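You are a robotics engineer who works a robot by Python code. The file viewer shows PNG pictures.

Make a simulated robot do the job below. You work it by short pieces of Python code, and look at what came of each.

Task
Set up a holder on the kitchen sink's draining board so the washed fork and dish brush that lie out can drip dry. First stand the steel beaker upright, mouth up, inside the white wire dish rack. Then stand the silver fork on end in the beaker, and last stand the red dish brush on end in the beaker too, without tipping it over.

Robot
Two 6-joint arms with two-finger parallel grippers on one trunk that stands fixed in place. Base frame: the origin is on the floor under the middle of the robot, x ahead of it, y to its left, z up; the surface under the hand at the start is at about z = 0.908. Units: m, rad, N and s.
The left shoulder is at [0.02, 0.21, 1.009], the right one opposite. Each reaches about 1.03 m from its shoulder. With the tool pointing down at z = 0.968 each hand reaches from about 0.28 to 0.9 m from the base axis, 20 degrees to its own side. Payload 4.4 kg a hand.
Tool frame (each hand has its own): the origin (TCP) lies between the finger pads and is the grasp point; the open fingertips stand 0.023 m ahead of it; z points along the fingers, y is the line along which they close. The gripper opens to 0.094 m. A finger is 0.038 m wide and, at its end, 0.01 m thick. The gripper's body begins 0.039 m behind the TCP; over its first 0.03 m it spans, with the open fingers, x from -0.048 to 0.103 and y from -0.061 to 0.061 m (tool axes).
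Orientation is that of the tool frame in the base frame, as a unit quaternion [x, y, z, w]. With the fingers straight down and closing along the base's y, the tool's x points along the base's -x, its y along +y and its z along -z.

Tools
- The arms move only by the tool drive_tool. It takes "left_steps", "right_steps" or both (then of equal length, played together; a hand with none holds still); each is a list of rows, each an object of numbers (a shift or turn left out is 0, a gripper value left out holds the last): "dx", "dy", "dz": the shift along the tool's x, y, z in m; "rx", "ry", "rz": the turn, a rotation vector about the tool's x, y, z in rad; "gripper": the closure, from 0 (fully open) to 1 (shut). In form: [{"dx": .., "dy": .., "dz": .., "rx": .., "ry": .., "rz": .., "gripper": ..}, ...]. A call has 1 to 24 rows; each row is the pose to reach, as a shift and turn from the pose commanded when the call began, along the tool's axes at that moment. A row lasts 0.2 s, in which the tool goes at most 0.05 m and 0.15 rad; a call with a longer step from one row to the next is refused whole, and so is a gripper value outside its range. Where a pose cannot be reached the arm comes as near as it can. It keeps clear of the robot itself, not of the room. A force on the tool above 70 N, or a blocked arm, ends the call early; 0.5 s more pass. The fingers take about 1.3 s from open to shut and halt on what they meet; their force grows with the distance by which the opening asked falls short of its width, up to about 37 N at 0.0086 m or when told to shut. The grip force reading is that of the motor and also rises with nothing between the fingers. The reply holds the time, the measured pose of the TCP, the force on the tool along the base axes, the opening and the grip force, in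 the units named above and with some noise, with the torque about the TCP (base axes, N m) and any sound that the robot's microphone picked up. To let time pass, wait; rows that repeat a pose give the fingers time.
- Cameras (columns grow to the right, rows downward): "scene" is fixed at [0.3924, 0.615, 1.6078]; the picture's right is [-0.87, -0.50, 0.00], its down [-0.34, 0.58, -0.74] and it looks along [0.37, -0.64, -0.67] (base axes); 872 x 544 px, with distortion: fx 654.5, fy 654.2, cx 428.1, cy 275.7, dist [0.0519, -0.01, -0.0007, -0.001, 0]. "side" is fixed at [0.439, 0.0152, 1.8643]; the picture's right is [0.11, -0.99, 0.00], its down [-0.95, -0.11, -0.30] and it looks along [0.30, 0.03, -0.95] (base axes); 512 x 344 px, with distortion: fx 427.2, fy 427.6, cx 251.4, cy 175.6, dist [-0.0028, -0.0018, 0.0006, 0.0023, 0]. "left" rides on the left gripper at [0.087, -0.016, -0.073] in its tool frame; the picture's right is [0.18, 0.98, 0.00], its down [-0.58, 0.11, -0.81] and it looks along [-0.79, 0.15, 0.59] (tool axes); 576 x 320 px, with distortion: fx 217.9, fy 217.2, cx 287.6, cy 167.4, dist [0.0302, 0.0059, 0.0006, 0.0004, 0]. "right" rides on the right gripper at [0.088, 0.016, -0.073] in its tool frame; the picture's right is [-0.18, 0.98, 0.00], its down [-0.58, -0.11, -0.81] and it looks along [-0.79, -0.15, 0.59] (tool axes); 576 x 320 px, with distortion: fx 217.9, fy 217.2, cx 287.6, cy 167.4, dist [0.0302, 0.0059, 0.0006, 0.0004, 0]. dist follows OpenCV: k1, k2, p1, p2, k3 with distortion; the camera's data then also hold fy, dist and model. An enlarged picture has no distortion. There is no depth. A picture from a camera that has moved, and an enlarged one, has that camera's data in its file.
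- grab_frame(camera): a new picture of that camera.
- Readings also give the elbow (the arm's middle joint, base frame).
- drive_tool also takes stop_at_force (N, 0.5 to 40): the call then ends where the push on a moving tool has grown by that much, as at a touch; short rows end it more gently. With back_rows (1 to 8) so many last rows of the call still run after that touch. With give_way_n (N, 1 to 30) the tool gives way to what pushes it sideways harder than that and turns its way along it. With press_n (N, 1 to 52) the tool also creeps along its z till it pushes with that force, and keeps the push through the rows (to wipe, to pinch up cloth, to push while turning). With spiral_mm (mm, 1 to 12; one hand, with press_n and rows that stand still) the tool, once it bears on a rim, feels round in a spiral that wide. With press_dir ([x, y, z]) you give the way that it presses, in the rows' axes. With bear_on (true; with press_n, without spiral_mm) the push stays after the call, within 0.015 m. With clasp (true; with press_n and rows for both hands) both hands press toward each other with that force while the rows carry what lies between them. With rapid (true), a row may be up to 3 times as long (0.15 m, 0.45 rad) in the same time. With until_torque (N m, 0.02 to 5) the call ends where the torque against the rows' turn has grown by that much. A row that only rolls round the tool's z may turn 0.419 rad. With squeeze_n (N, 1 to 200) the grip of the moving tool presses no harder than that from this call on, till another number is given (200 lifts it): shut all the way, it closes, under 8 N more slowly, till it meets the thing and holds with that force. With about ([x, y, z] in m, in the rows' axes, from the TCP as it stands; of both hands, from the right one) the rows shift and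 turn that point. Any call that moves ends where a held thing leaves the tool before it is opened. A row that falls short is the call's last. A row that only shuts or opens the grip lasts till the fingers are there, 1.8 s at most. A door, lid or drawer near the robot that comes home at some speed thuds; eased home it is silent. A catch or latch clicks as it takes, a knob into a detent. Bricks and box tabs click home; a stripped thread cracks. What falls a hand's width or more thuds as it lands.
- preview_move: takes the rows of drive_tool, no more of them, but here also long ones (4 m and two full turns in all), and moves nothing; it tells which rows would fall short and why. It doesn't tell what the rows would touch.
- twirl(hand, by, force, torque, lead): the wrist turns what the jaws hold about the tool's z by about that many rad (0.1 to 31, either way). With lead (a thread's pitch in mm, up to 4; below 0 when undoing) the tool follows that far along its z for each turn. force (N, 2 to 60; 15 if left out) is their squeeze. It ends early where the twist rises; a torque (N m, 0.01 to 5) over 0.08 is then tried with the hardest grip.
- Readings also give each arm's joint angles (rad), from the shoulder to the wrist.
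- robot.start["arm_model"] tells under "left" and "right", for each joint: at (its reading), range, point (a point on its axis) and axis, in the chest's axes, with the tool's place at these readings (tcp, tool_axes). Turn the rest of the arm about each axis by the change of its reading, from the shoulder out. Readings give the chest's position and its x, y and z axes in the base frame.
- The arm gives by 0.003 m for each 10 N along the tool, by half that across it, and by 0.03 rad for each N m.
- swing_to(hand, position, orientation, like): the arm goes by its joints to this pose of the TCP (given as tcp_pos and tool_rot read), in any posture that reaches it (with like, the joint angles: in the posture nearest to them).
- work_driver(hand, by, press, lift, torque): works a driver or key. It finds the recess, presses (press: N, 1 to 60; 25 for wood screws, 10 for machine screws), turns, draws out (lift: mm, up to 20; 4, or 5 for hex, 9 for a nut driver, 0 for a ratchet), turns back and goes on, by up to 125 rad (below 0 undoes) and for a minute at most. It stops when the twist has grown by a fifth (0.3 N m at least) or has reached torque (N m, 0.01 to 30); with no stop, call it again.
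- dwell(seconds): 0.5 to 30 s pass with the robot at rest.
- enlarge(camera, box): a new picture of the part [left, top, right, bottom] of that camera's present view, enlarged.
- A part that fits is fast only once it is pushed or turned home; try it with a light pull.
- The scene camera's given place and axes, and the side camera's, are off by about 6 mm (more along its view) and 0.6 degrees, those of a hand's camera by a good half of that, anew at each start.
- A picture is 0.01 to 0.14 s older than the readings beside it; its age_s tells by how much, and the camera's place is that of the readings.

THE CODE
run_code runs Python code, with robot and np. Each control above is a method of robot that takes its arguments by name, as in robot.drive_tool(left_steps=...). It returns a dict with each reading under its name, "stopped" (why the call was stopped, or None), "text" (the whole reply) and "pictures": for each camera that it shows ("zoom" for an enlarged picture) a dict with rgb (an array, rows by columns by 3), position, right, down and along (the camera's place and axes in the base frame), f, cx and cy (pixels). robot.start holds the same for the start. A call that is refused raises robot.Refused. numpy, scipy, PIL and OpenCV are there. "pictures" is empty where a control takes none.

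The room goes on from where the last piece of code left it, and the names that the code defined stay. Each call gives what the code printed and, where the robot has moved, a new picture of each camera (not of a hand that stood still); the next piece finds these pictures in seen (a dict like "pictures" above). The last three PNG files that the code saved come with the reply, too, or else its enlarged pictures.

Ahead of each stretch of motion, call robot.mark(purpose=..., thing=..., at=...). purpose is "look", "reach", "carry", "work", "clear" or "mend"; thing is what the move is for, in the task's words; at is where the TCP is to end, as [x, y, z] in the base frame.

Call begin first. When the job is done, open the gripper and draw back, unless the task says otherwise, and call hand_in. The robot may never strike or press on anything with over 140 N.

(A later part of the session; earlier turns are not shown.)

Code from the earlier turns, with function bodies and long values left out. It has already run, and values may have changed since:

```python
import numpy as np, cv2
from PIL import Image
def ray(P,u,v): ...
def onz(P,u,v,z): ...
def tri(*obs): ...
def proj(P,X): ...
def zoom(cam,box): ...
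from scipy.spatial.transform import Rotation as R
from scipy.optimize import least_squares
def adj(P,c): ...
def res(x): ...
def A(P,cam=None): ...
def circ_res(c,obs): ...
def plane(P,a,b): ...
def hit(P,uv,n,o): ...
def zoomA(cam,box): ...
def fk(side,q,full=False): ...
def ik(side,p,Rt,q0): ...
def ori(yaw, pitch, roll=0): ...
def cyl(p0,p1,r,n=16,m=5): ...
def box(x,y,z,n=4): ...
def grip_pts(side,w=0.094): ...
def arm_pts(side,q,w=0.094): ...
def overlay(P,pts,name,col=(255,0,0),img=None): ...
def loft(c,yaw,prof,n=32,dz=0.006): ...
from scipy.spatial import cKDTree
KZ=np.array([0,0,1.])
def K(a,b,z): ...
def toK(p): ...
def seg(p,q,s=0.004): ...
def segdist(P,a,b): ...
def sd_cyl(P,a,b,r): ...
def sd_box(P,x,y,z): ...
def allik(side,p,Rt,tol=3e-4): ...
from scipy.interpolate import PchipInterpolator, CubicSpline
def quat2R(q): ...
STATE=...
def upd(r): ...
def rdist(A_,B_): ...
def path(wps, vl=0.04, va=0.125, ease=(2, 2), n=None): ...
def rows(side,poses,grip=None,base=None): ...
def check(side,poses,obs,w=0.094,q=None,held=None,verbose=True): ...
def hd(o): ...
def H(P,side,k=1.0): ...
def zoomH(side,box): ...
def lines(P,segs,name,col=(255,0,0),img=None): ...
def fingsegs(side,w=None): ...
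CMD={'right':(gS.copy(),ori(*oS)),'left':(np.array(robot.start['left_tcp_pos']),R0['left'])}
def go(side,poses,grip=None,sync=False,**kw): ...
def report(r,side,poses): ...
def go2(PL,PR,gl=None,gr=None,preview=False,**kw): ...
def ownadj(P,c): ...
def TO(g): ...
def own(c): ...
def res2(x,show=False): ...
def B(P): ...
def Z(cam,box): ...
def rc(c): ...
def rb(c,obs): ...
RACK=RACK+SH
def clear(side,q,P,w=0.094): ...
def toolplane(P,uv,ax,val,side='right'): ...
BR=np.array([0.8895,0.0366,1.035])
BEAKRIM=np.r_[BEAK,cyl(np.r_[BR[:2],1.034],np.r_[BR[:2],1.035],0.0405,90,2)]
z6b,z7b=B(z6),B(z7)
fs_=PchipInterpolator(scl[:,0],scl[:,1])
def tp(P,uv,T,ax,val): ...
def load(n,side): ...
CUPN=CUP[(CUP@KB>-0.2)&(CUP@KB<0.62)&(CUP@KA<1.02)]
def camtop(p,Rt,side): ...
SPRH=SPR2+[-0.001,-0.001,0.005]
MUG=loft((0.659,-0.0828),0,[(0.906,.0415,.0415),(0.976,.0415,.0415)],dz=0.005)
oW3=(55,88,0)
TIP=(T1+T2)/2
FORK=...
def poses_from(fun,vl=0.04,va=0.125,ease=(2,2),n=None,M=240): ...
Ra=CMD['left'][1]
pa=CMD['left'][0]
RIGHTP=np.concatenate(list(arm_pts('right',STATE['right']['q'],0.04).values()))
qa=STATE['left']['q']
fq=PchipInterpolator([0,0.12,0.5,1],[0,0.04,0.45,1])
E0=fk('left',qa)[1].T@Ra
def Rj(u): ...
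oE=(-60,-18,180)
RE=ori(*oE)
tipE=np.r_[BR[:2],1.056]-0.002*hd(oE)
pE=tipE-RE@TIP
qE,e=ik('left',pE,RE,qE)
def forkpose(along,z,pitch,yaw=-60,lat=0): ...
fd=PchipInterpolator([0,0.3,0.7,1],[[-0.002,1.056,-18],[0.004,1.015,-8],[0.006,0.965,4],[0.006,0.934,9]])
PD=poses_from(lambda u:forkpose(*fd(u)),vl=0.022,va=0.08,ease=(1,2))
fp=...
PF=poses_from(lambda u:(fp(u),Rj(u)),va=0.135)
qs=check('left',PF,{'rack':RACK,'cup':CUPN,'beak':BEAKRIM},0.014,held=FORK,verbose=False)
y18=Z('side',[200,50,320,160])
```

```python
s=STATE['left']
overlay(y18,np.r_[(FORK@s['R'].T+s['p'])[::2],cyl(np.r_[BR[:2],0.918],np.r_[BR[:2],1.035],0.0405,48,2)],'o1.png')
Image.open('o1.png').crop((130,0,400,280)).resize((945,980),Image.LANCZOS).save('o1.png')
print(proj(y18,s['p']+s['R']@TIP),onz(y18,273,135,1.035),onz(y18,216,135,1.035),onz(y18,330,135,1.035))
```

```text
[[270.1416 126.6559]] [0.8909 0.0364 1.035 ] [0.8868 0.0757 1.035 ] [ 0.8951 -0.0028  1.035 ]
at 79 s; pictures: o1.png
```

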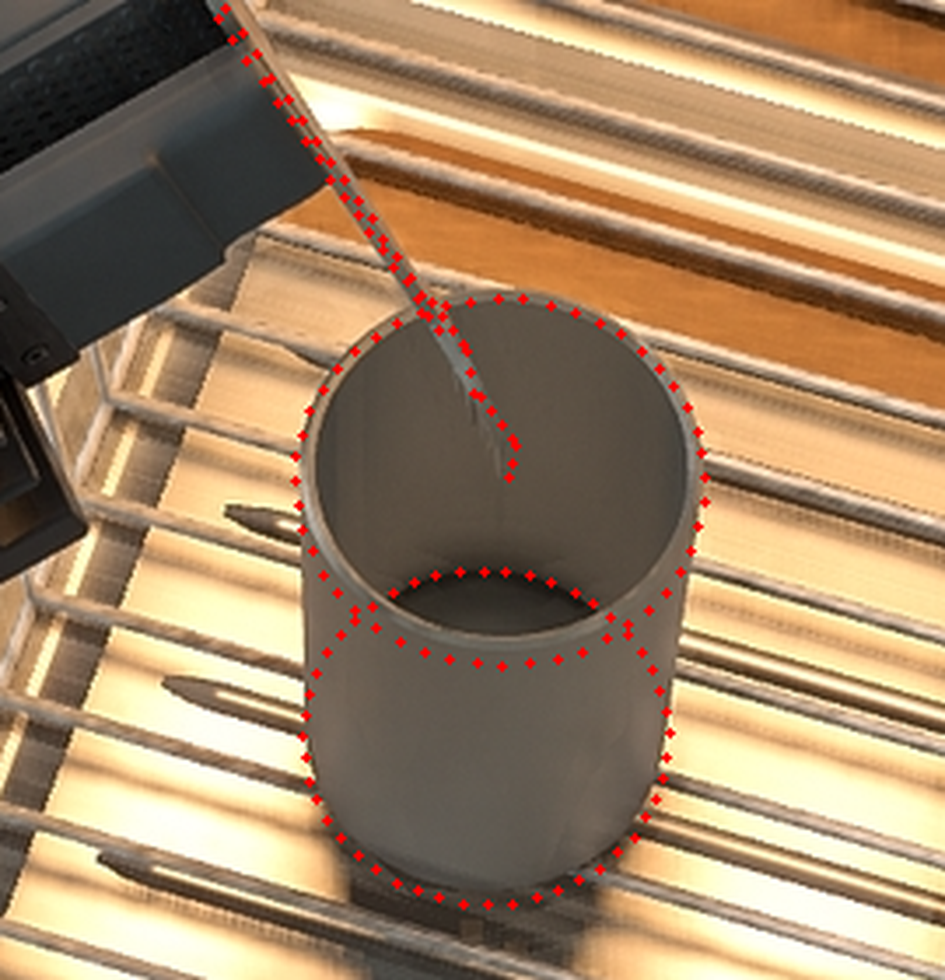

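```python
BR=np.array([0.8905,0.0365,1.037])
off=STATE['left']['p']-CMD['left'][0]
fd=PchipInterpolator([0,0.3,0.7,1],[[-0.002,1.056,-18],[0.004,1.015,-8],[0.007,0.965,4],[0.0075,0.935,9.5]])
PD=poses_from(lambda u:forkpose(*fd(u)),vl=0.022,va=0.08,ease=(1,2))
r=go('left',PD)
if not r['stopped']:
    p,Rc=CMD['left']
    r=go('left',[(p+[0,0,-0.002*i],Rc) for i in range(1,12)],stop_at_force=2.0)
s=STATE['left'];print('tip',s['p']+s['R']@TIP)
y19=Z('side',[220,50,320,150]);h30=Z('left',[180,40,400,200])
```

```text
stopped None | t 80.7 pos [0.8982 0.0205 1.1024] err [-0.0012  0.001  -0.0015] rot err [-0.0013  0.0048  0.0023] F [ 0.  -0.6 -0.5] T [-0.01, 0.0, -0.01] w 0.0138 gf 36.7 q [-0.14   1.08   0.653  1.091  0.852  1.581]
stopped stopped in row 8 (left hand): the force on the tool changed by as much as was asked; the commanded pose now lies on the row's line, as far along as the tool got | t 82.9 pos [0.8986 0.0186 1.0895] err [-0.0008 -0.0009  0.0076] rot err [0.0001 0.0042 0.002 ] F [-0.1  1.2  0. ] T [-0.01, 0.0, 0.02] w 0.0138 gf 37.0 q [-0.134  1.093  0.658  1.105  0.848  1.557]
  > stopped in row 8 (left hand): the force on the tool changed by as much as was asked; the commanded pose now lies on the row's line, as far along as the tool got
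tip [0.8927 0.0291 0.9207]
at 83 s; pictures: scene, left, side, 168_zoom.png, 169_zoom.png
```

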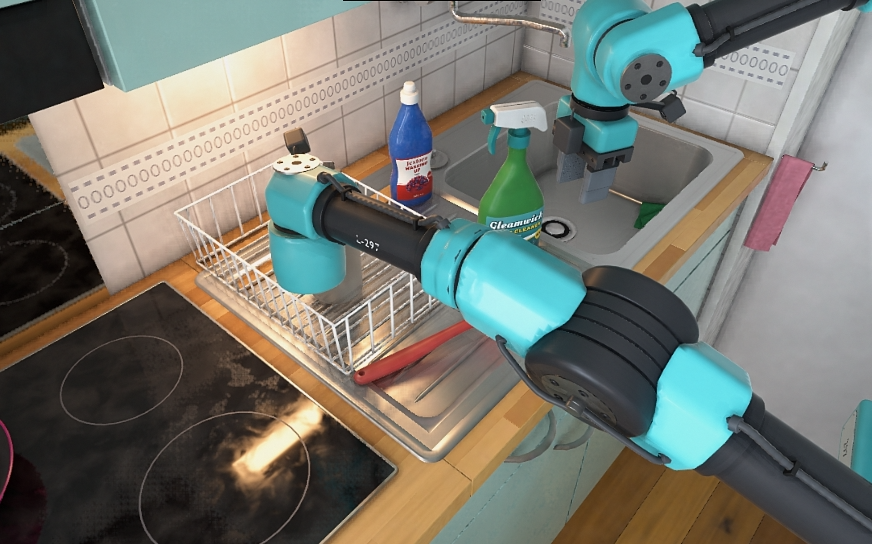

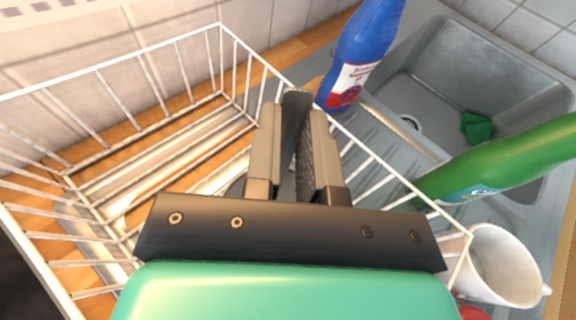

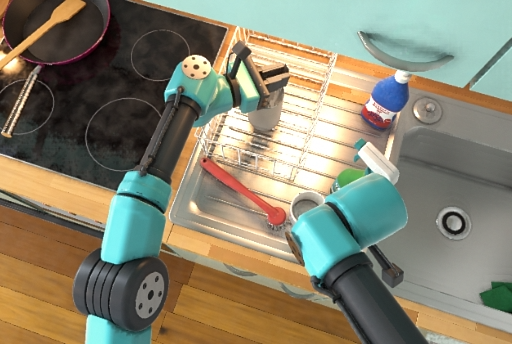

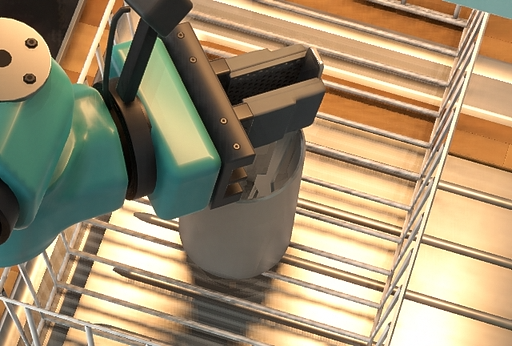

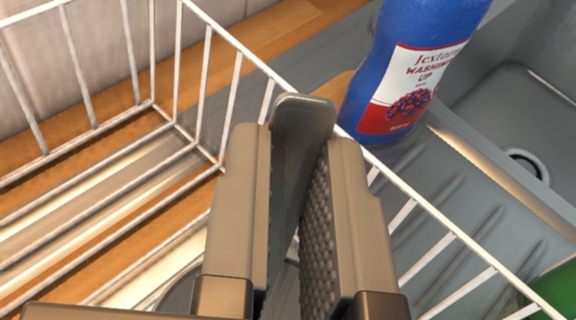

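```python
p,Rc=CMD['left'];oD=(-60,9.5,180);zD=ori(*oD)[:,2]
robot.mark(purpose='clear',thing='silver fork',at=[0.52,0.27,1.12])
r=go('left',[(p,Rc)]*2,[0.78,0.6])
h31=Z('left',[180,40,400,200]);y20=Z('side',[220,50,320,150])
bu=np.array([np.cos(np.radians(57.2)),np.sin(np.radians(57.2)),0])
gU=np.array([0.6785,0.0415,0.937]);oU=(57.2,90,0);preU=gU+[0,0,0.06]
restL=np.array([0.52,0.27,1.13]);oRest=(-45,55,180)
PLf=path([(p,oD),(p-0.055*zD+[0,0,0.008],oD),(np.array([0.76,0.185,1.14]),(-55,22,180)),(restL,oRest)],vl=0.04);print(len(PLf))
qsL=check('left',PLf,{'rack':RACK,'cup':CUPN,'beak':BEAKRIM},0.04)
PRg=path([(CMD['right'][0],oW3),(np.array([0.645,0.0,1.09]),(57,90,0)),(preU,oU)],vl=0.03);print(len(PRg))
qsR=check('right',PRg+path([(preU,oU),(gU,oU)],vl=0.02),{'rack':RACK,'cup':CUPN,'mug':MUG,'spray':SPRH},0.036)
```

```text
stopped None | t 84.1 pos [0.8986 0.0184 1.0894] err [ 0.     -0.0002 -0.0001] rot err [-0.0001 -0.0002  0.0014] F [0.1 0.6 0. ] T [0.03, -0.01, 0.0] w 0.038 gf 0.2 q [-0.134  1.093  0.658  1.105  0.848  1.557]
15
0 [0.893 0.029 1.093] [-0.12  1.07  0.7   1.12  0.86  1.53] err 0.0000 dq 0.04
1 [0.882 0.05  1.101] [-0.1   1.02  0.77  1.14  0.87  1.49] err 0.0000 dq 0.07
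2 [0.862 0.079 1.111] [-0.07  0.94  0.88  1.16  0.88  1.44] err 0.0000 dq 0.11
3 [0.84  0.108 1.121] [-0.05  0.86  0.98  1.15  0.87  1.43] err 0.0000 dq 0.10
4 [0.817 0.135 1.13 ] [-0.03  0.78  1.08  1.1   0.85  1.44] err 0.0000 dq 0.10
5 [0.792 0.161 1.137] [-0.02  0.7   1.18  1.04  0.82  1.47] err 0.0000 dq 0.10
6 [0.762 0.184 1.14 ] [-0.01  0.62  1.29  0.97  0.79  1.51] err 0.0000 dq 0.11
7 [0.73  0.202 1.14 ] [-0.    0.54  1.39  0.9   0.75  1.55] err 0.0000 dq 0.11
8 [0.697 0.219 1.14 ] [-0.    0.46  1.5   0.81  0.71  1.61] err 0.0000 dq 0.10
9 [0.663 0.234 1.139] [-0.01  0.39  1.6   0.7   0.67  1.7 ] err 0.0000 dq 0.11
10 [0.628 0.247 1.138] [-0.02  0.32  1.7   0.58  0.64  1.81] err 0.0000 dq 0.13
11 [0.593 0.257 1.136] [-0.03  0.24  1.8   0.43  0.61  1.95] err 0.0000 dq 0.14
12 [0.557 0.265 1.133] [-0.06  0.18  1.91  0.28  0.6   2.11] err 0.0000 dq 0.16
13 [0.532 0.269 1.131] [-0.08  0.13  1.98  0.17  0.59  2.23] err 0.0000 dq 0.12
14 [0.52 0.27 1.13] [-0.09  0.11  2.01  0.12  0.6   2.29] err 0.0000 dq 0.06
{'rack': (0.047, 'wrist', 0), 'cup': (0.095, 'block', 5), 'beak': (0.023, 'body', 0)}
11
0 [ 0.589 -0.107  1.139] [-0.45  0.47  1.66 -0.33  1.15 -0.36] err 0.0000 dq 0.02
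1 [ 0.597 -0.09   1.137] [-0.46  0.5   1.63 -0.33  1.17 -0.35] err 0.0000 dq 0.03
2 [ 0.608 -0.066  1.13 ] [-0.49  0.56  1.58 -0.33  1.18 -0.34] err 0.0000 dq 0.05
3 [ 0.62  -0.043  1.12 ] [-0.5   0.61  1.53 -0.33  1.19 -0.33] err 0.0000 dq 0.05
4 [ 0.632 -0.021  1.107] [-0.52  0.67  1.48 -0.33  1.19 -0.32] err 0.0000 dq 0.05
5 [ 0.644 -0.002  1.092] [-0.52  0.72  1.44 -0.33  1.18 -0.32] err 0.0000 dq 0.05
6 [0.655 0.014 1.072] [-0.53  0.77  1.41 -0.33  1.17 -0.31] err 0.0000 dq 0.05
7 [0.664 0.026 1.048] [-0.52  0.82  1.39 -0.33  1.14 -0.3 ] err 0.0000 dq 0.05
8 [0.672 0.035 1.023] [-0.52  0.86  1.37 -0.34  1.11 -0.3 ] err 0.0000 dq 0.04
9 [0.676 0.04  1.006] [-0.51  0.89  1.37 -0.34  1.08 -0.29] err 0.0000 dq 0.03
10 [0.679 0.042 0.997] [-0.51  0.9   1.37 -0.35  1.07 -0.29] err 0.0000 dq 0.01
11 [0.678 0.042 0.99 ] [-0.51  0.91  1.37 -0.35  1.06 -0.29] err 0.0000 dq 0.01
12 [0.678 0.042 0.977] [-0.5   0.92  1.39 -0.36  1.03 -0.28] err 0.0000 dq 0.03
13 [0.678 0.042 0.957] [-0.49  0.94  1.41 -0.37  1.   -0.27] err 0.0000 dq 0.04
14 [0.678 0.042 0.944] [-0.49  0.95  1.42 -0.38  0.97 -0.27] err 0.0000 dq 0.02
15 [0.678 0.042 0.937] [-0.48  0.96  1.42 -0.38  0.96 -0.26] err 0.0000 dq 0.01
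{'rack': (0.008, 'body', 12), 'cup': (0.107, 'wrist', 2), 'mug': (0.026, 'cam', 15), 'spray': (0.056, 'body', 0)}
at 84 s; pictures: scene, left, side, 172_zoom.png, 173_zoom.png
```

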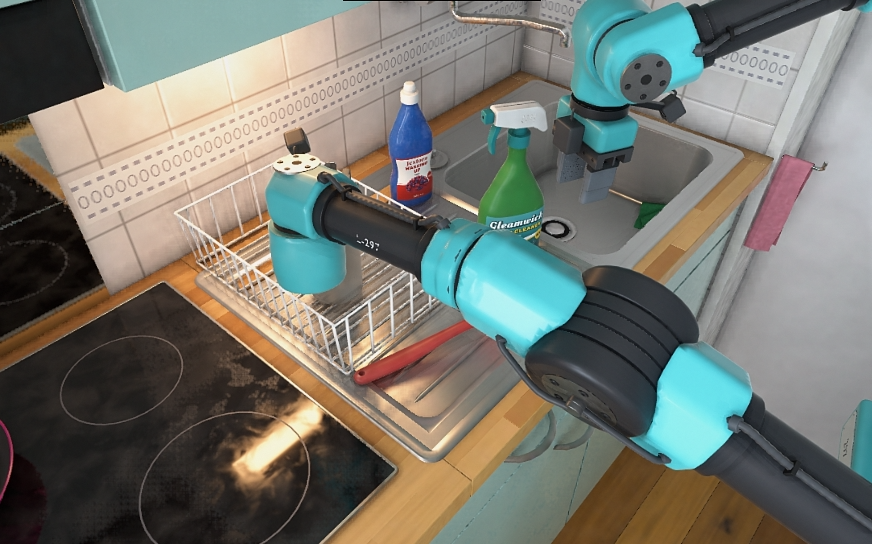

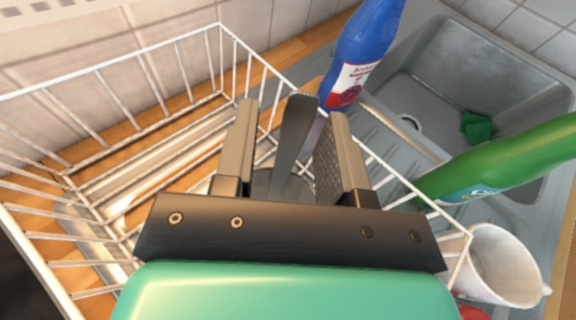

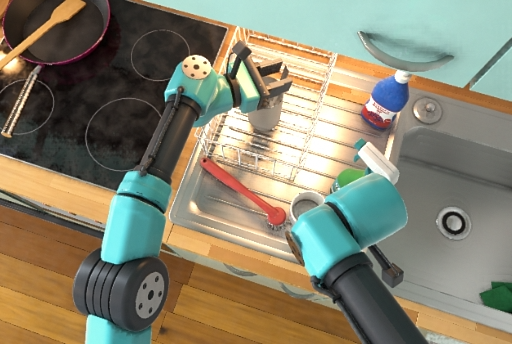

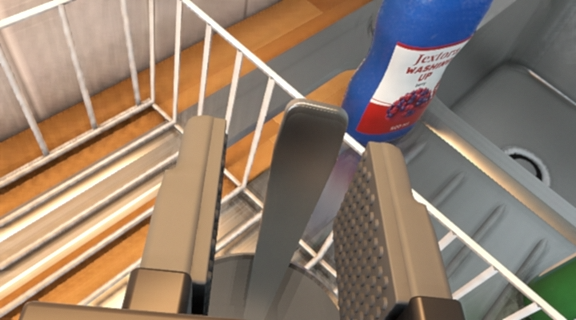

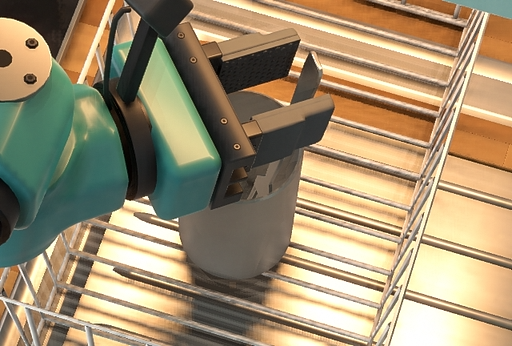

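```python
PRg2=[CMD['right']]*8+PRg
qsR2=[STATE['right']['q']]*8+qsR[:len(PRg)];qsL2=qsL+[qsL[-1]]*(len(PRg2)-len(qsL))
print([clear('right',qr,np.concatenate(list(arm_pts('left',ql,0.04).values())),0.04)[0] for qr,ql in zip(qsR2,qsL2)])
t=go2(PLf,PRg2,preview=True)
if 'every row is in reach' in t:
    robot.mark(purpose='reach',thing='red dish brush',at=[float(x) for x in gU])
    r=go2(PLf,PRg2,None,0.55)
    h32=Z('right',[170,0,410,200]);y21=Z('scene',[270,150,410,320]);y22=Z('side',[220,50,320,150])
```

```text
[0.21, 0.221, 0.239, 0.245, 0.25, 0.254, 0.256, 0.258, 0.248, 0.23, 0.208, 0.177, 0.153, 0.137, 0.128, 0.123, 0.121, 0.123, 0.125]
every row is in reach
stopped None t 88.3
left pos [0.524  0.2703 1.1289] err [ 0.004   0.0003 -0.0011] rot err [ 0.0021 -0.0067 -0.0075] F [0.2 0.3 0.8] T [0.0, 0.02, 0.03] w 0.038 gf 0.1 q [-0.084  0.113  2.005  0.12   0.595  2.271]
right pos [0.6785 0.0422 0.9959] err [-0.      0.0007 -0.0011] rot err [ 0.0064 -0.0034 -0.0111] F [-0.2 -0.1 -0.5] T [-0.01, 0.0, 0.01] w 0.0424 gf 0.0 q [-0.51   0.902  1.37  -0.34   1.066 -0.283]
at 88 s; pictures: scene, right, left, side, 177_zoom.png, 178_zoom.png, 179_zoom.png
```

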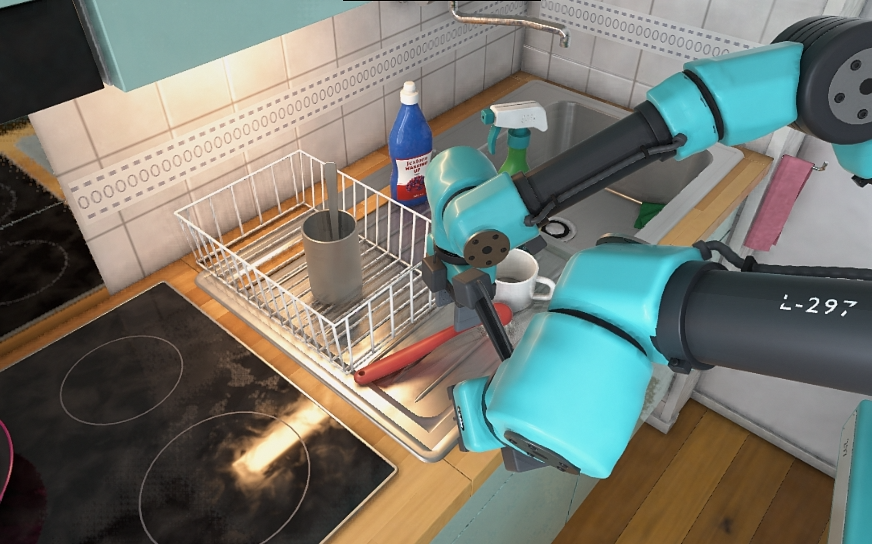

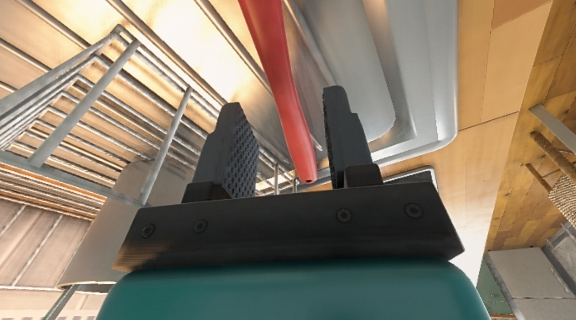

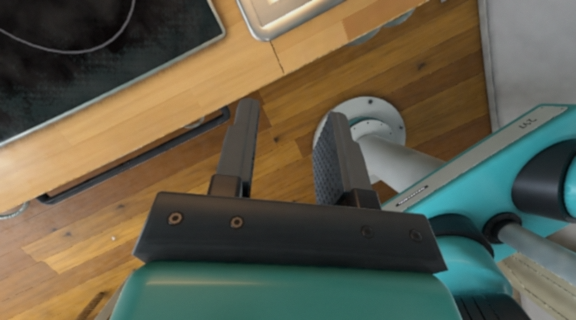

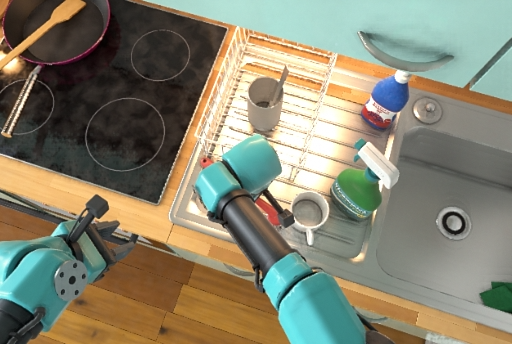

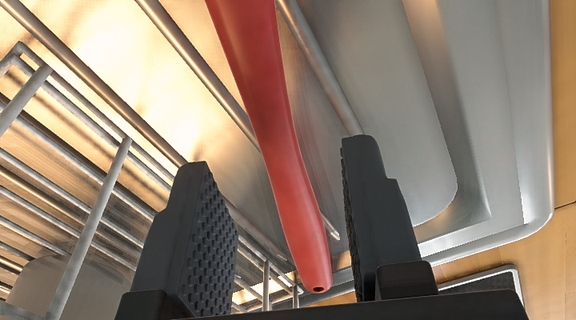

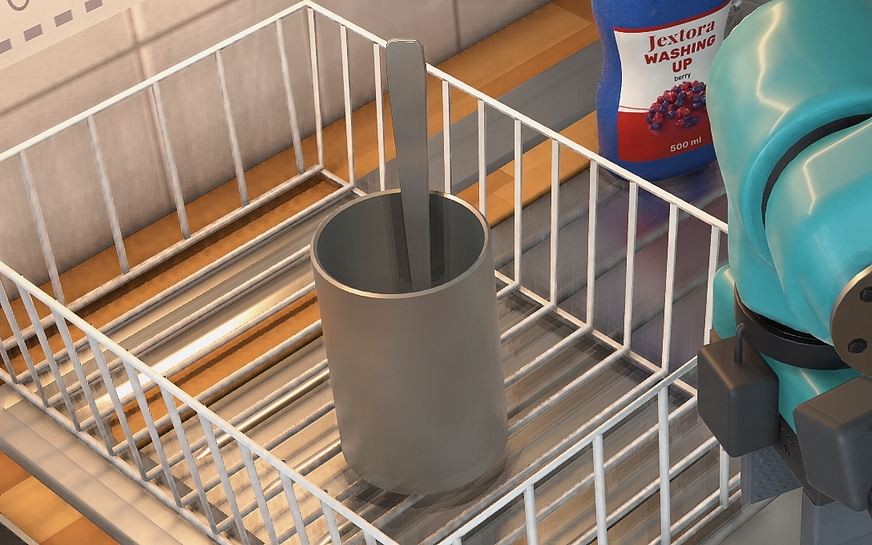

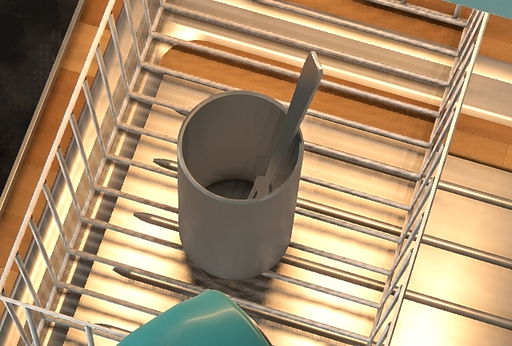

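```python
s=STATE['right'];BC2=[]
for uv in[(240,2),(247,30),(254,60),(261,90),(268,115),(281,160),(296,205),(306,240),(314,270)]:
    best=min(((tri((h32,*uv),(z6b,u,float(fs_(u))))) for u in np.arange(125,600,1.5)),key=lambda t:t[1][0]);BC2.append(best[0]);print(uv,best[0],'tool',s['R'].T@(best[0]-s['p']),'side px',proj(z7b,best[0])[0])
print('fork top',tri((y21,405,41),(y22,316,61)))
ro5=[(y21,310,250),(y21,400,298),(y21,492,238),(y21,390,189),(y21,335,281),(y21,465,280),(y22,178,145),(y22,240,90),(y22,303,150),(y22,240,203),(y22,195,186),(y22,195,108)]
f=least_squares(rb,[0.89,0.037,1.036,0.04],args=(ro5,),diff_step=1e-4);print('rim',f.x,np.abs(f.fun).max(),toK(f.x[:3]))
print('hole',tri((h32,318,289),(z6b,152.5,427),(z7b,66,65.5)))
```

```text
(240, 2) [0.6548 0.0006 0.9426] tool [ 0.0481 -0.0032  0.0529] side px [271.4438 219.1129]
(247, 30) [0.659  0.0069 0.943 ] tool [ 0.0406 -0.0032  0.0526] side px [263.1233 212.3211]
(254, 60) [0.664  0.0145 0.943 ] tool [ 0.0315 -0.0032  0.0527] side px [253.1862 204.2171]
(261, 90) [0.67   0.0232 0.9427] tool [ 0.021  -0.0034  0.053 ] side px [241.7946 194.9415]
(268, 115) [0.6752 0.0317 0.9426] tool [ 0.011  -0.0031  0.0532] side px [230.5812 186.6411]
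(281, 160) [0.6885 0.0523 0.9384] tool [-0.0135 -0.0028  0.0576] side px [203.8172 167.1756]
(296, 205) [0.7089 0.0847 0.9285] tool [-0.0517 -0.002   0.0677] side px [162.7891 139.2634]
(306, 240) [0.7286 0.1158 0.9233] tool [-0.0885 -0.0013  0.0732] side px [124.3397 111.4265]
(314, 270) [0.7476 0.1463 0.9222] tool [-0.1244 -0.0004  0.0746] side px [87.0173 83.4608]
fork top (array([ 0.9098, -0.0037,  1.1137]), [0.0004, 0.0004])
rim [0.8912 0.0364 1.0382 0.0397] 0.0013074020876353567 [0.8664 0.2118 1.0382]
hole (array([0.7591, 0.1639, 0.9253]), [0.0003, 0.0004, 0.0005])
at 88 s; pictures: none, as the robot has not moved
```

```python
BR=f.x[:3].copy();FKT=tri((y21,405,41),(y22,316,61))[0]
gU=s['p']+s['R']@np.array([0,-0.003,0]);gU[2]=0.938
P=path([(s['p'],oU),(gU,oU)],vl=0.018,ease=(1,2))
r=go('right',P,0.62,sync=True)
h33=Z('right',[170,0,410,200])
if not r['stopped'] and abs(STATE['right']['f']).max()<3:
    r=go('right',[CMD['right']],1.0)
    brush_grasp=(STATE['right']['p'].copy(),STATE['right']['R'].copy())
    h34=Z('right',[170,0,410,200]);y23=Z('scene',[340,240,560,410])
```

```text
stopped None | t 89.7 pos [0.6808 0.0415 0.9388] err [-0.0002  0.001   0.0008] rot err [-0.0037  0.0026  0.0077] F [-0.3 -0.3 -0.1] T [-0.03, 0.0, -0.02] w 0.0355 gf 0.0 q [-0.482  0.962  1.415 -0.379  0.972 -0.274]
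stopped None | t 90.5 pos [0.6808 0.0414 0.9389] err [-0.0002  0.0009  0.0009] rot err [-0.0037  0.0026  0.0077] F [-0.1  0.7  0. ] T [0.0, 0.01, 0.02] w 0.0165 gf 37.2 q [-0.482  0.96   1.415 -0.379  0.972 -0.274]
at 91 s; pictures: scene, right, side, 182_zoom.png, 184_zoom.png, 185_zoom.png
```

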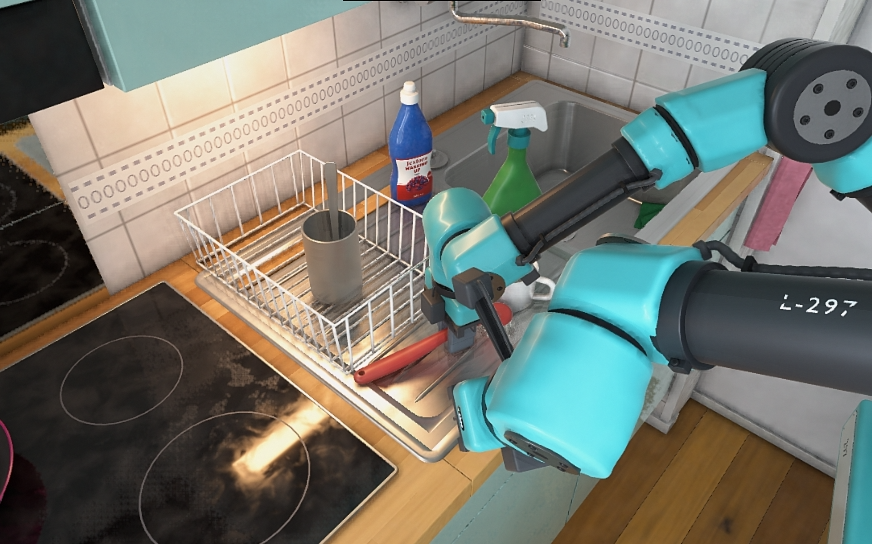

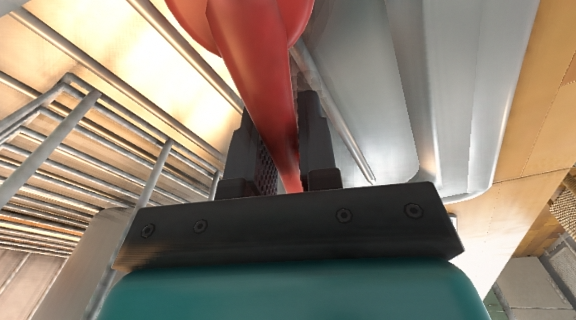

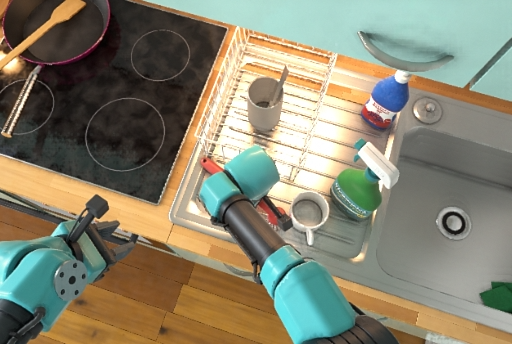

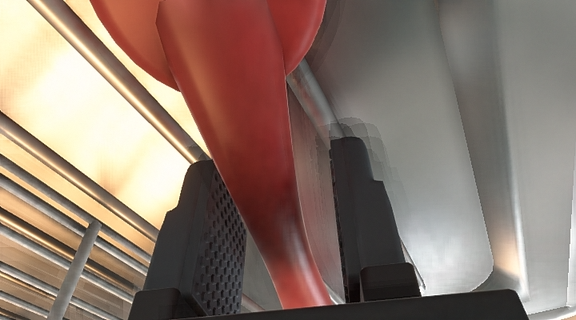

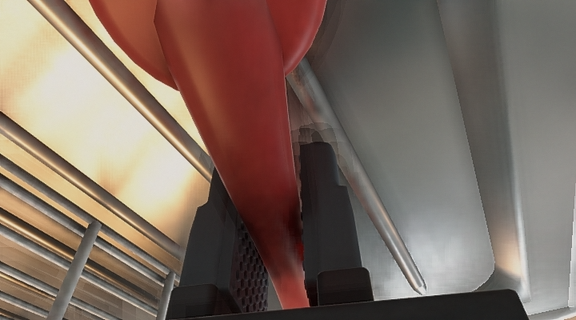

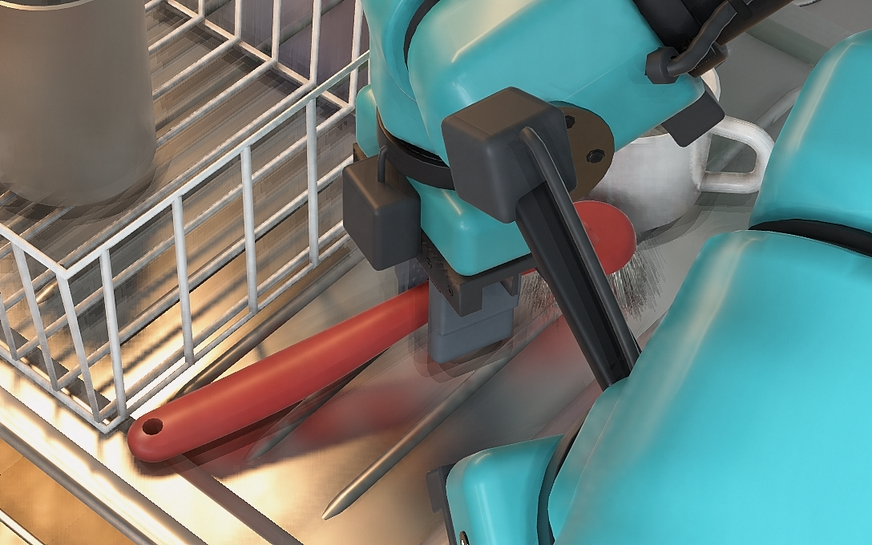

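```python
pg,Rg=brush_grasp
cl=np.array(BC2[:9]+[[0.759,0.164,0.919],[0.7655,0.174,0.9175]])
END=Rg.T@(cl[-1]-pg);print('end in tool',END)
BRUSH=np.concatenate([cyl(cl[i],cl[i+1],0.008 if i<6 else 0.011,8,4) for i in range(len(cl)-1)]+[cyl((0.644,-0.016,0.94),(0.644,-0.016,0.925),0.021,16,3),cyl((0.641,-0.017,0.92),(0.641,-0.017,0.906),0.031,16,2)])
BRUSHT=(BRUSH-pg)@Rg;CLT=(cl-pg)@Rg
BEAK=loft(BR[:2],0,[(0.918,.04,.04),(1.038,.04,.04)],dz=0.005);BEAKRIM=np.r_[BEAK,cyl(np.r_[BR[:2],1.037],np.r_[BR[:2],1.038],0.04,90,2)]
ft=np.array([0.8927,0.029,0.921]);fw=np.array([0.866,0.5,0])
FKW=np.concatenate([seg(ft+k*0.011*fw,ft+(FKT-ft)*0.3+k*0.011*fw) for k in(-1,0,1)]+[seg(ft+(FKT-ft)*0.3+k*0.004*fw,FKT+k*0.009*fw) for k in(-1,0,1)])
def brushpose(x,y,z,yaw,pitch,lean):
    Rt=ori(yaw,pitch,-180-lean);return (np.r_[BR[:2]+[x,y],z]-Rt@END,Rt)
def atz(pose,z):
    W=CLT@pose[1].T+pose[0];W=W[::-1];return np.array([np.interp(z,W[:,2],W[:,0]),np.interp(z,W[:,2],W[:,1])])-BR[:2]
for pitch in(19,20,21):
    fin=brushpose(-0.012,0.003,0.921,5,pitch,9);c=atz(fin,1.038);print(pitch,'rim point',c,np.linalg.norm(c),np.degrees(np.arctan2(c[1],c[0])),'tcp',fin[0])
ent=brushpose(-0.006,0.008,1.06,0,-4,9)
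qE,e=ik('right',ent[0],ent[1],[-0.35,0.95,0,1.2,-2.3,0.7,-1.0]);print(ent[0],qE,e,camtop(*ent,'right'))
qa=STATE['right']['q'];pa,Ra=CMD['right'];E0=fk('right',qa)[1].T@Ra
fq=PchipInterpolator([0,0.22,0.6,1],[0,0.02,0.48,1])
def Rj(u):
    k=float(fq(u));q=qa+(qE-qa)*k;q[5]-=0.1*np.sin(np.pi*k)
    return fk('right',q)[1]@R.from_rotvec(R.from_matrix(E0).as_rotvec()*(1-k)).as_matrix()
fp=PchipInterpolator([0,0.1,0.3,0.6,0.82,1],[pa,pa+[-0.012,0.004,0.05],np.array([0.675,0.045,1.095]),np.array([0.735,0.045,1.185]),np.array([0.80,0.06,1.216]),ent[0]])
PB=poses_from(lambda u:(fp(u),Rj(u)),vl=0.04,va=0.135);print(len(PB))
LEFTP=np.concatenate(list(arm_pts('left',STATE['left']['q'],0.04).values()))
qs=check('right',PB,{'rack':RACK,'cup':CUPN,'beak':BEAKRIM,'fork':FKW,'spray':SPRH,'mug':MUG,'left':LEFTP},0.017,held=BRUSHT)
print(np.round([p+Rt@END for p,Rt in PB],3))
```

```text
end in tool [-0.1574 -0.0006  0.0207]
19 rim point [0.0115 0.0239] 0.026554021023424915 64.38657686551412 tcp [0.9081 0.0661 1.0749]
20 rim point [0.0135 0.0242] 0.027732265428310567 60.75651945215215 tcp [0.9107 0.0663 1.0743]
21 rim point [0.0156 0.0245] 0.029024474576656682 57.42277794092062 tcp [0.9134 0.0665 1.0737]
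[0.8537 0.0684 1.2138] [-0.3769  0.91    0.      1.3269 -2.6408  0.8013 -0.8959] 7.684194269529195e-14 1.327734576512623
25
0 [0.677 0.042 0.95 ] [-0.49  0.94  1.42 -0.37  0.98 -0.27] err 0.0000 dq 0.02
1 [0.67  0.044 0.975] [-0.51  0.91  1.42 -0.37  1.01 -0.27] err 0.0000 dq 0.03
2 [0.669 0.045 1.015] [-0.53  0.87  1.39 -0.36  1.08 -0.28] err 0.0000 dq 0.07
3 [0.671 0.045 1.054] [-0.55  0.84  1.34 -0.36  1.15 -0.31] err 0.0000 dq 0.07
4 [0.674 0.045 1.091] [-0.57  0.82  1.32 -0.42  1.18 -0.34] err 0.0000 dq 0.06
5 [0.678 0.045 1.11 ] [-0.59  0.79  1.34 -0.51  1.16 -0.38] err 0.0000 dq 0.09
6 [0.684 0.045 1.125] [-0.61  0.78  1.37 -0.61  1.13 -0.42] err 0.0000 dq 0.10
7 [0.69  0.045 1.136] [-0.61  0.76  1.4  -0.71  1.09 -0.45] err 0.0000 dq 0.10
8 [0.697 0.045 1.147] [-0.62  0.75  1.43 -0.82  1.05 -0.48] err 0.0000 dq 0.10
9 [0.705 0.045 1.156] [-0.62  0.74  1.45 -0.93  1.02 -0.51] err 0.0000 dq 0.11
10 [0.713 0.045 1.165] [-0.62  0.74  1.48 -1.04  0.99 -0.54] err 0.0000 dq 0.11
11 [0.721 0.045 1.173] [-0.61  0.73  1.5  -1.15  0.96 -0.57] err 0.0000 dq 0.11
12 [0.73  0.045 1.181] [-0.6   0.73  1.52 -1.27  0.93 -0.6 ] err 0.0000 dq 0.12
13 [0.74  0.045 1.189] [-0.59  0.73  1.53 -1.39  0.91 -0.62] err 0.0000 dq 0.12
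14 [0.751 0.047 1.196] [-0.58  0.74  1.53 -1.51  0.89 -0.66] err 0.0000 dq 0.12
15 [0.762 0.05  1.204] [-0.56  0.75  1.52 -1.62  0.88 -0.69] err 0.0000 dq 0.12
16 [0.774 0.053 1.21 ] [-0.54  0.76  1.51 -1.74  0.87 -0.73] err 0.0000 dq 0.12
17 [0.786 0.057 1.214] [-0.53  0.78  1.49 -1.86  0.85 -0.76] err 0.0000 dq 0.12
18 [0.798 0.06  1.216] [-0.5   0.8   1.48 -1.99  0.84 -0.78] err 0.0000 dq 0.13
19 [0.809 0.062 1.216] [-0.48  0.82  1.46 -2.12  0.84 -0.8 ] err 0.0000 dq 0.13
20 [0.821 0.064 1.216] [-0.45  0.84  1.44 -2.25  0.83 -0.83] err 0.0000 dq 0.13
21 [0.832 0.065 1.216] [-0.43  0.86  1.41 -2.38  0.82 -0.85] err 0.0000 dq 0.13
22 [0.843 0.067 1.215] [-0.4   0.88  1.37 -2.51  0.81 -0.87] err 0.0000 dq 0.13
23 [0.85  0.068 1.214] [-0.39  0.9   1.34 -2.6   0.81 -0.89] err 0.0000 dq 0.09
24 [0.854 0.068 1.214] [-0.38  0.91  1.33 -2.64  0.8  -0.9 ] err 0.0000 dq 0.04
{'rack': (0.01, 'body', 0), 'cup': (0.042, 'cam', 22), 'beak': (0.109, 'body', 0), 'fork': (0.105, 'fing', 23), 'spray': (0.102, 'block', 24), 'mug': (0.039, 'cam', 0), 'left': (0.07, 'block', 9), 'held-rack': (0.011, '', 0), 'held-cup': (0.039, '', 23), 'held-beak': (0.019, '', 22), 'held-fork': (0.033, '', 24), 'held-spray': (0.069, '', 9), 'held-mug': (0.002, '', 0), 'held-left': (0.167, '', 9)}
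[[0.762 0.174 0.93 ]
 [0.755 0.176 0.955]
 [0.753 0.178 0.994]
 [0.753 0.179 1.033]
 [0.749 0.184 1.07 ]
 [0.742 0.189 1.087]
 [0.736 0.193 1.097]
 [0.731 0.195 1.103]
 [0.726 0.196 1.106]
 [0.723 0.195 1.106]
 [0.722 0.192 1.105]
 [0.722 0.187 1.102]
 [0.723 0.18  1.098]
 [0.728 0.171 1.093]
 [0.735 0.162 1.089]
 [0.745 0.153 1.084]
 [0.758 0.143 1.08 ]
 [0.772 0.131 1.075]
 [0.788 0.118 1.069]
 [0.805 0.104 1.063]
 [0.823 0.089 1.059]
 [0.843 0.074 1.057]
 [0.864 0.059 1.058]
 [0.878 0.049 1.059]
 [0.885 0.044 1.06 ]]
at 91 s; pictures: none, as the robot has not moved
```

```python
fp=PchipInterpolator([0,0.1,0.3,0.6,0.82,1],[pa,pa+[-0.012,0.006,0.05],np.array([0.675,0.045,1.095]),np.array([0.735,0.045,1.185]),np.array([0.80,0.06,1.217]),ent[0]])
PB=poses_from(lambda u:(fp(u),Rj(u)),vl=0.04,va=0.135,n=24)
print(max(rdist(a[1],b[1]) for a,b in zip(PB,PB[1:])),max(np.linalg.norm(a[0]-b[0]) for a,b in zip(PB,PB[1:])))
t=robot.preview_move(right_steps=rows('right',PB,None,CMD['right']))['text'];print(t)
if 'every row is in reach' in t:
    robot.mark(purpose='carry',thing='red dish brush',at=[0.9107,0.0663,1.0743])
    r=go('right',PB)
    y24=Z('scene',[250,40,450,320]);y25=Z('side',[200,40,330,160]);h35=Z('right',[170,0,410,200])
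```

```text
0.13858999750632853 0.041056877402267246
every row is in reach
stopped None | t 95.9 pos [0.854  0.0699 1.2132] err [ 0.0003  0.0015 -0.0006] rot err [-0.0019  0.0096  0.0104] F [-0.2 -0.6 -0.7] T [0.01, 0.04, 0.01] w 0.0165 gf 36.4 q [-0.379  0.908  1.326 -2.639  0.789 -0.901]
at 96 s; pictures: scene, right, side, 189_zoom.png, 190_zoom.png, 191_zoom.png
```

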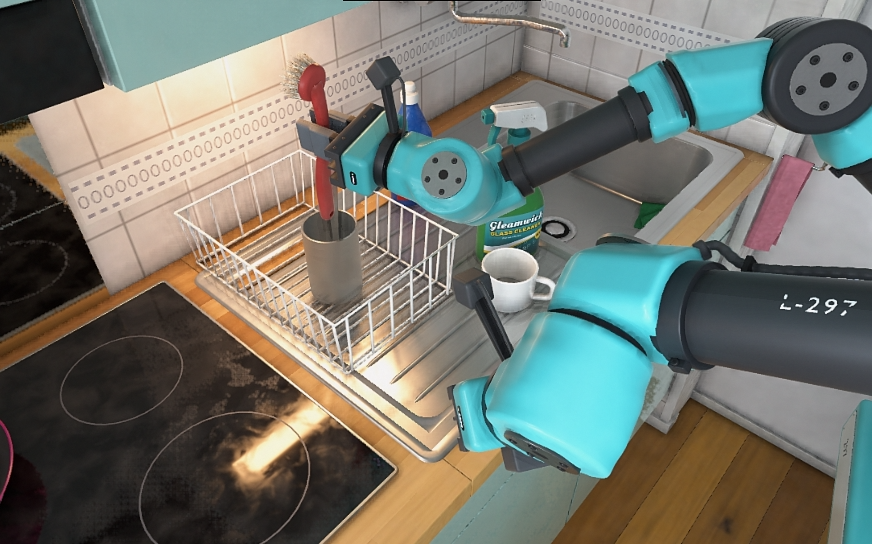

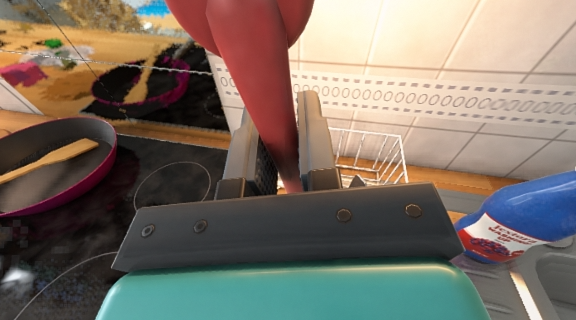

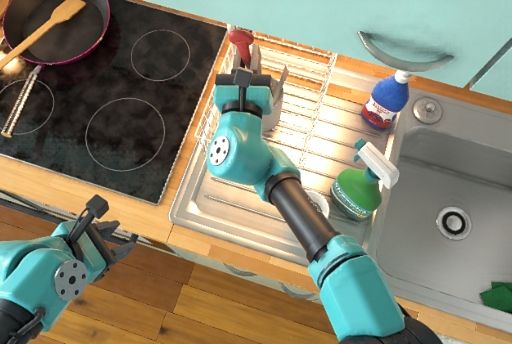

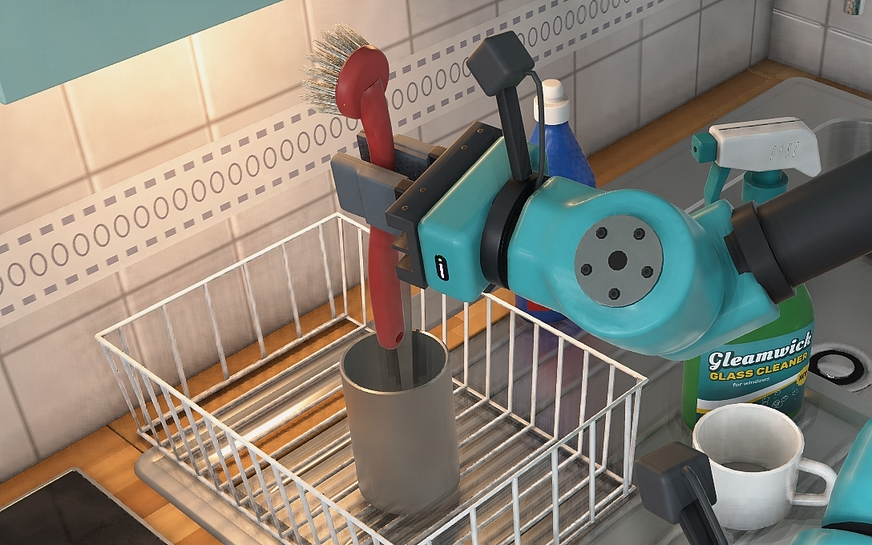

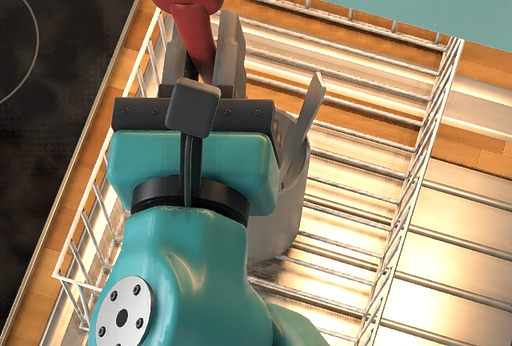

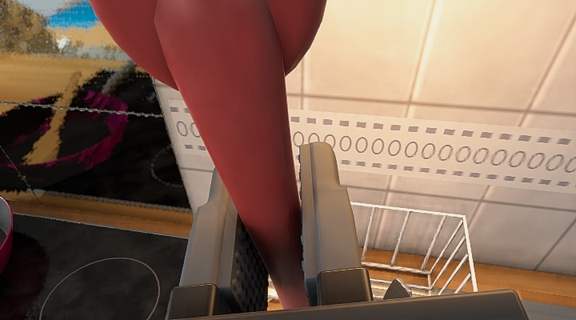

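```python
s=STATE['right'];W=CLT@s['R'].T+s['p'];print('end',W[-1],W[-1][:2]-BR[:2])
y26=Z('scene',[285,140,385,260])
im=lines(y26,[(W[i],W[i+1]) for i in range(len(W)-1)],None,(0,255,0))
overlay(y26,np.r_[cyl(np.r_[BR[:2],1.037],np.r_[BR[:2],1.038],0.04,60,2)],'o1.png',img=im)
fb=PchipInterpolator([0,0.3,0.7,1],[[-0.006,0.008,1.06,0,-4,9],[-0.005,0.008,1.015,2,5,9],[-0.009,0.005,0.965,4,15,9],[-0.012,0.003,0.934,5,20,9]])
PI=poses_from(lambda u:brushpose(*fb(u)),vl=0.02,va=0.07,ease=(1,2));print(len(PI))
qs=check('right',PI+[brushpose(-0.012,0.003,0.921,5,20,9)],{'rack':RACK,'cup':CUPN,'beak':BEAKRIM,'fork':FKW,'spray':SPRH,'mug':MUG},0.03,held=BRUSHT)
print([np.round(np.linalg.norm(atz(p,1.038)),3) for p in PI])
```

```text
end [0.8843 0.0459 1.0592] [-0.0069  0.0095]
9
0 [0.859 0.068 1.206] [-0.37  0.92  1.32 -2.62  0.77 -0.91] err 0.0000 dq 0.02
1 [0.868 0.068 1.19 ] [-0.36  0.94  1.29 -2.58  0.71 -0.94] err 0.0000 dq 0.06
2 [0.877 0.068 1.174] [-0.36  0.96  1.27 -2.54  0.65 -0.98] err 0.0000 dq 0.06
3 [0.886 0.068 1.157] [-0.35  0.98  1.24 -2.48  0.6  -1.02] err 0.0000 dq 0.05
4 [0.893 0.067 1.14 ] [-0.34  1.    1.22 -2.42  0.55 -1.08] err 0.0000 dq 0.06
5 [0.9   0.067 1.123] [-0.34  1.02  1.2  -2.35  0.5  -1.14] err 0.0000 dq 0.07
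6 [0.906 0.067 1.105] [-0.33  1.04  1.18 -2.28  0.47 -1.21] err 0.0000 dq 0.07
7 [0.909 0.066 1.093] [-0.33  1.06  1.17 -2.24  0.45 -1.25] err 0.0000 dq 0.04
8 [0.911 0.066 1.087] [-0.33  1.07  1.16 -2.22  0.44 -1.27] err 0.0000 dq 0.02
9 [0.911 0.066 1.074] [-0.32  1.08  1.17 -2.26  0.45 -1.22] err 0.0000 dq 0.04
{'rack': (0.009, 'block', 9), 'cup': (0.044, 'cam', 0), 'beak': (0.013, 'fing', 9), 'fork': (0.019, 'body', 9), 'spray': (0.089, 'block', 6), 'mug': (0.087, 'block', 9), 'held-rack': (0.083, '', 9), 'held-cup': (0.048, '', 0), 'held-beak': (0.005, '', 7), 'held-fork': (0.006, '', 9), 'held-spray': (0.222, '', 7), 'held-mug': (0.201, '', 7)}
[np.float64(0.01), np.float64(0.01), np.float64(0.013), np.float64(0.014), np.float64(0.015), np.float64(0.017), np.float64(0.021), np.float64(0.024), np.float64(0.025)]
at 96 s; pictures: o1.png
```

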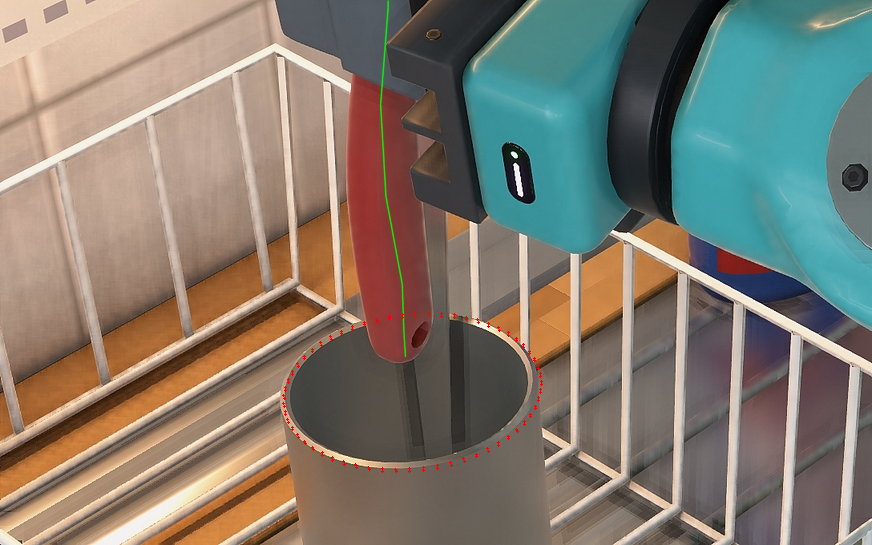

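```python
from scipy.optimize import brentq
for yaw in(-5,3,10):
  for pitch in(20,22,24):
    for lean in(6,9):
        x=brentq(lambda x:np.linalg.norm(atz(brushpose(x,0.003,0.922,yaw,pitch,lean),1.038))-0.028,-0.027,0.0) if np.linalg.norm(atz(brushpose(-0.027,0.003,0.922,yaw,pitch,lean),1.038))<0.028 else None
        if x is None:continue
        fin=brushpose(x,0.003,0.922,yaw,pitch,lean);c=atz(fin,1.038);q,e=ik('right',*fin,qs[-1]);d=c-[x,0.003]
        print(yaw,pitch,lean,'x %.4f'%x,'rim az %.0f lean az %.0f lean %.1f'%(np.degrees(np.arctan2(c[1],c[0])),np.degrees(np.arctan2(d[1],d[0])),np.degrees(np.arctan(np.linalg.norm(d)/0.116))),np.round(q[[4,5]],2),clear('right',q,RACK,0.03),clear('right',q,BEAKRIM,0.03),clear('right',q,FKW,0.03)[0],round(cKDTree(FKW).query(BRUSHT@fin[1].T+fin[0])[0].min(),3))
```

```text
-5 20 6 x -0.0036 rim az 28 lean az 19 lean 14.5 [-2.04  0.6 ] (0.008, 'block') (0.012, 'body') 0.012 0.003
-5 20 9 x -0.0084 rim az 44 lean az 30 lean 15.9 [-2.04  0.61] (0.009, 'block') (0.013, 'body') 0.02 0.003
-5 22 6 x -0.0076 rim az 27 lean az 17 lean 16.3 [-1.96  0.59] (0.011, 'block') (0.013, 'body') 0.009 0.003
-5 22 9 x -0.0124 rim az 43 lean az 26 lean 17.5 [-1.96  0.6 ] (0.013, 'block') (0.012, 'fing') 0.018 0.007
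-5 24 6 x -0.0117 rim az 27 lean az 14 lean 18.1 [-1.88  0.58] (0.015, 'block') (0.012, 'fing') 0.007 0.006
-5 24 9 x -0.0165 rim az 42 lean az 23 lean 19.2 [-1.88  0.59] (0.016, 'block') (0.011, 'fing') 0.016 0.008
3 20 6 x -0.0044 rim az 37 lean az 27 lean 14.5 [-2.2   0.46] (0.008, 'block') (0.012, 'body') 0.008 0.004
3 20 9 x -0.0104 rim az 56 lean az 38 lean 15.9 [-2.21  0.48] (0.01, 'block') (0.014, 'body') 0.019 0.005
3 22 6 x -0.0088 rim az 38 lean az 25 lean 16.3 [-2.1   0.45] (0.011, 'block') (0.013, 'body') 0.007 0.004
3 22 9 x -0.0151 rim az 57 lean az 34 lean 17.5 [-2.12  0.47] (0.013, 'block') (0.012, 'fing') 0.018 0.008
3 24 6 x -0.0133 rim az 39 lean az 22 lean 18.1 [-2.    0.44] (0.015, 'block') (0.012, 'fing') 0.006 0.007
3 24 9 x -0.0200 rim az 59 lean az 31 lean 19.2 [-2.02  0.46] (0.017, 'block') (0.01, 'fing') 0.017 0.01
10 20 6 x -0.0052 rim az 46 lean az 34 lean 14.5 [-2.38  0.34] (0.01, 'block') (0.012, 'body') 0.006 0.004
10 20 9 x -0.0136 rim az 69 lean az 45 lean 15.9 [-2.4   0.36] (0.011, 'block') (0.014, 'fing') 0.019 0.007
10 22 6 x -0.0102 rim az 48 lean az 32 lean 16.3 [-2.26  0.33] (0.012, 'block') (0.013, 'fing') 0.006 0.005
10 22 9 x -0.0204 rim az 75 lean az 41 lean 17.5 [-2.3   0.35] (0.015, 'block') (0.013, 'fing') 0.02 0.011
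10 24 6 x -0.0154 rim az 51 lean az 29 lean 18.1 [-2.14  0.32] (0.015, 'block') (0.011, 'fing') 0.006 0.007
at 96 s; pictures: none, as the robot has not moved
```

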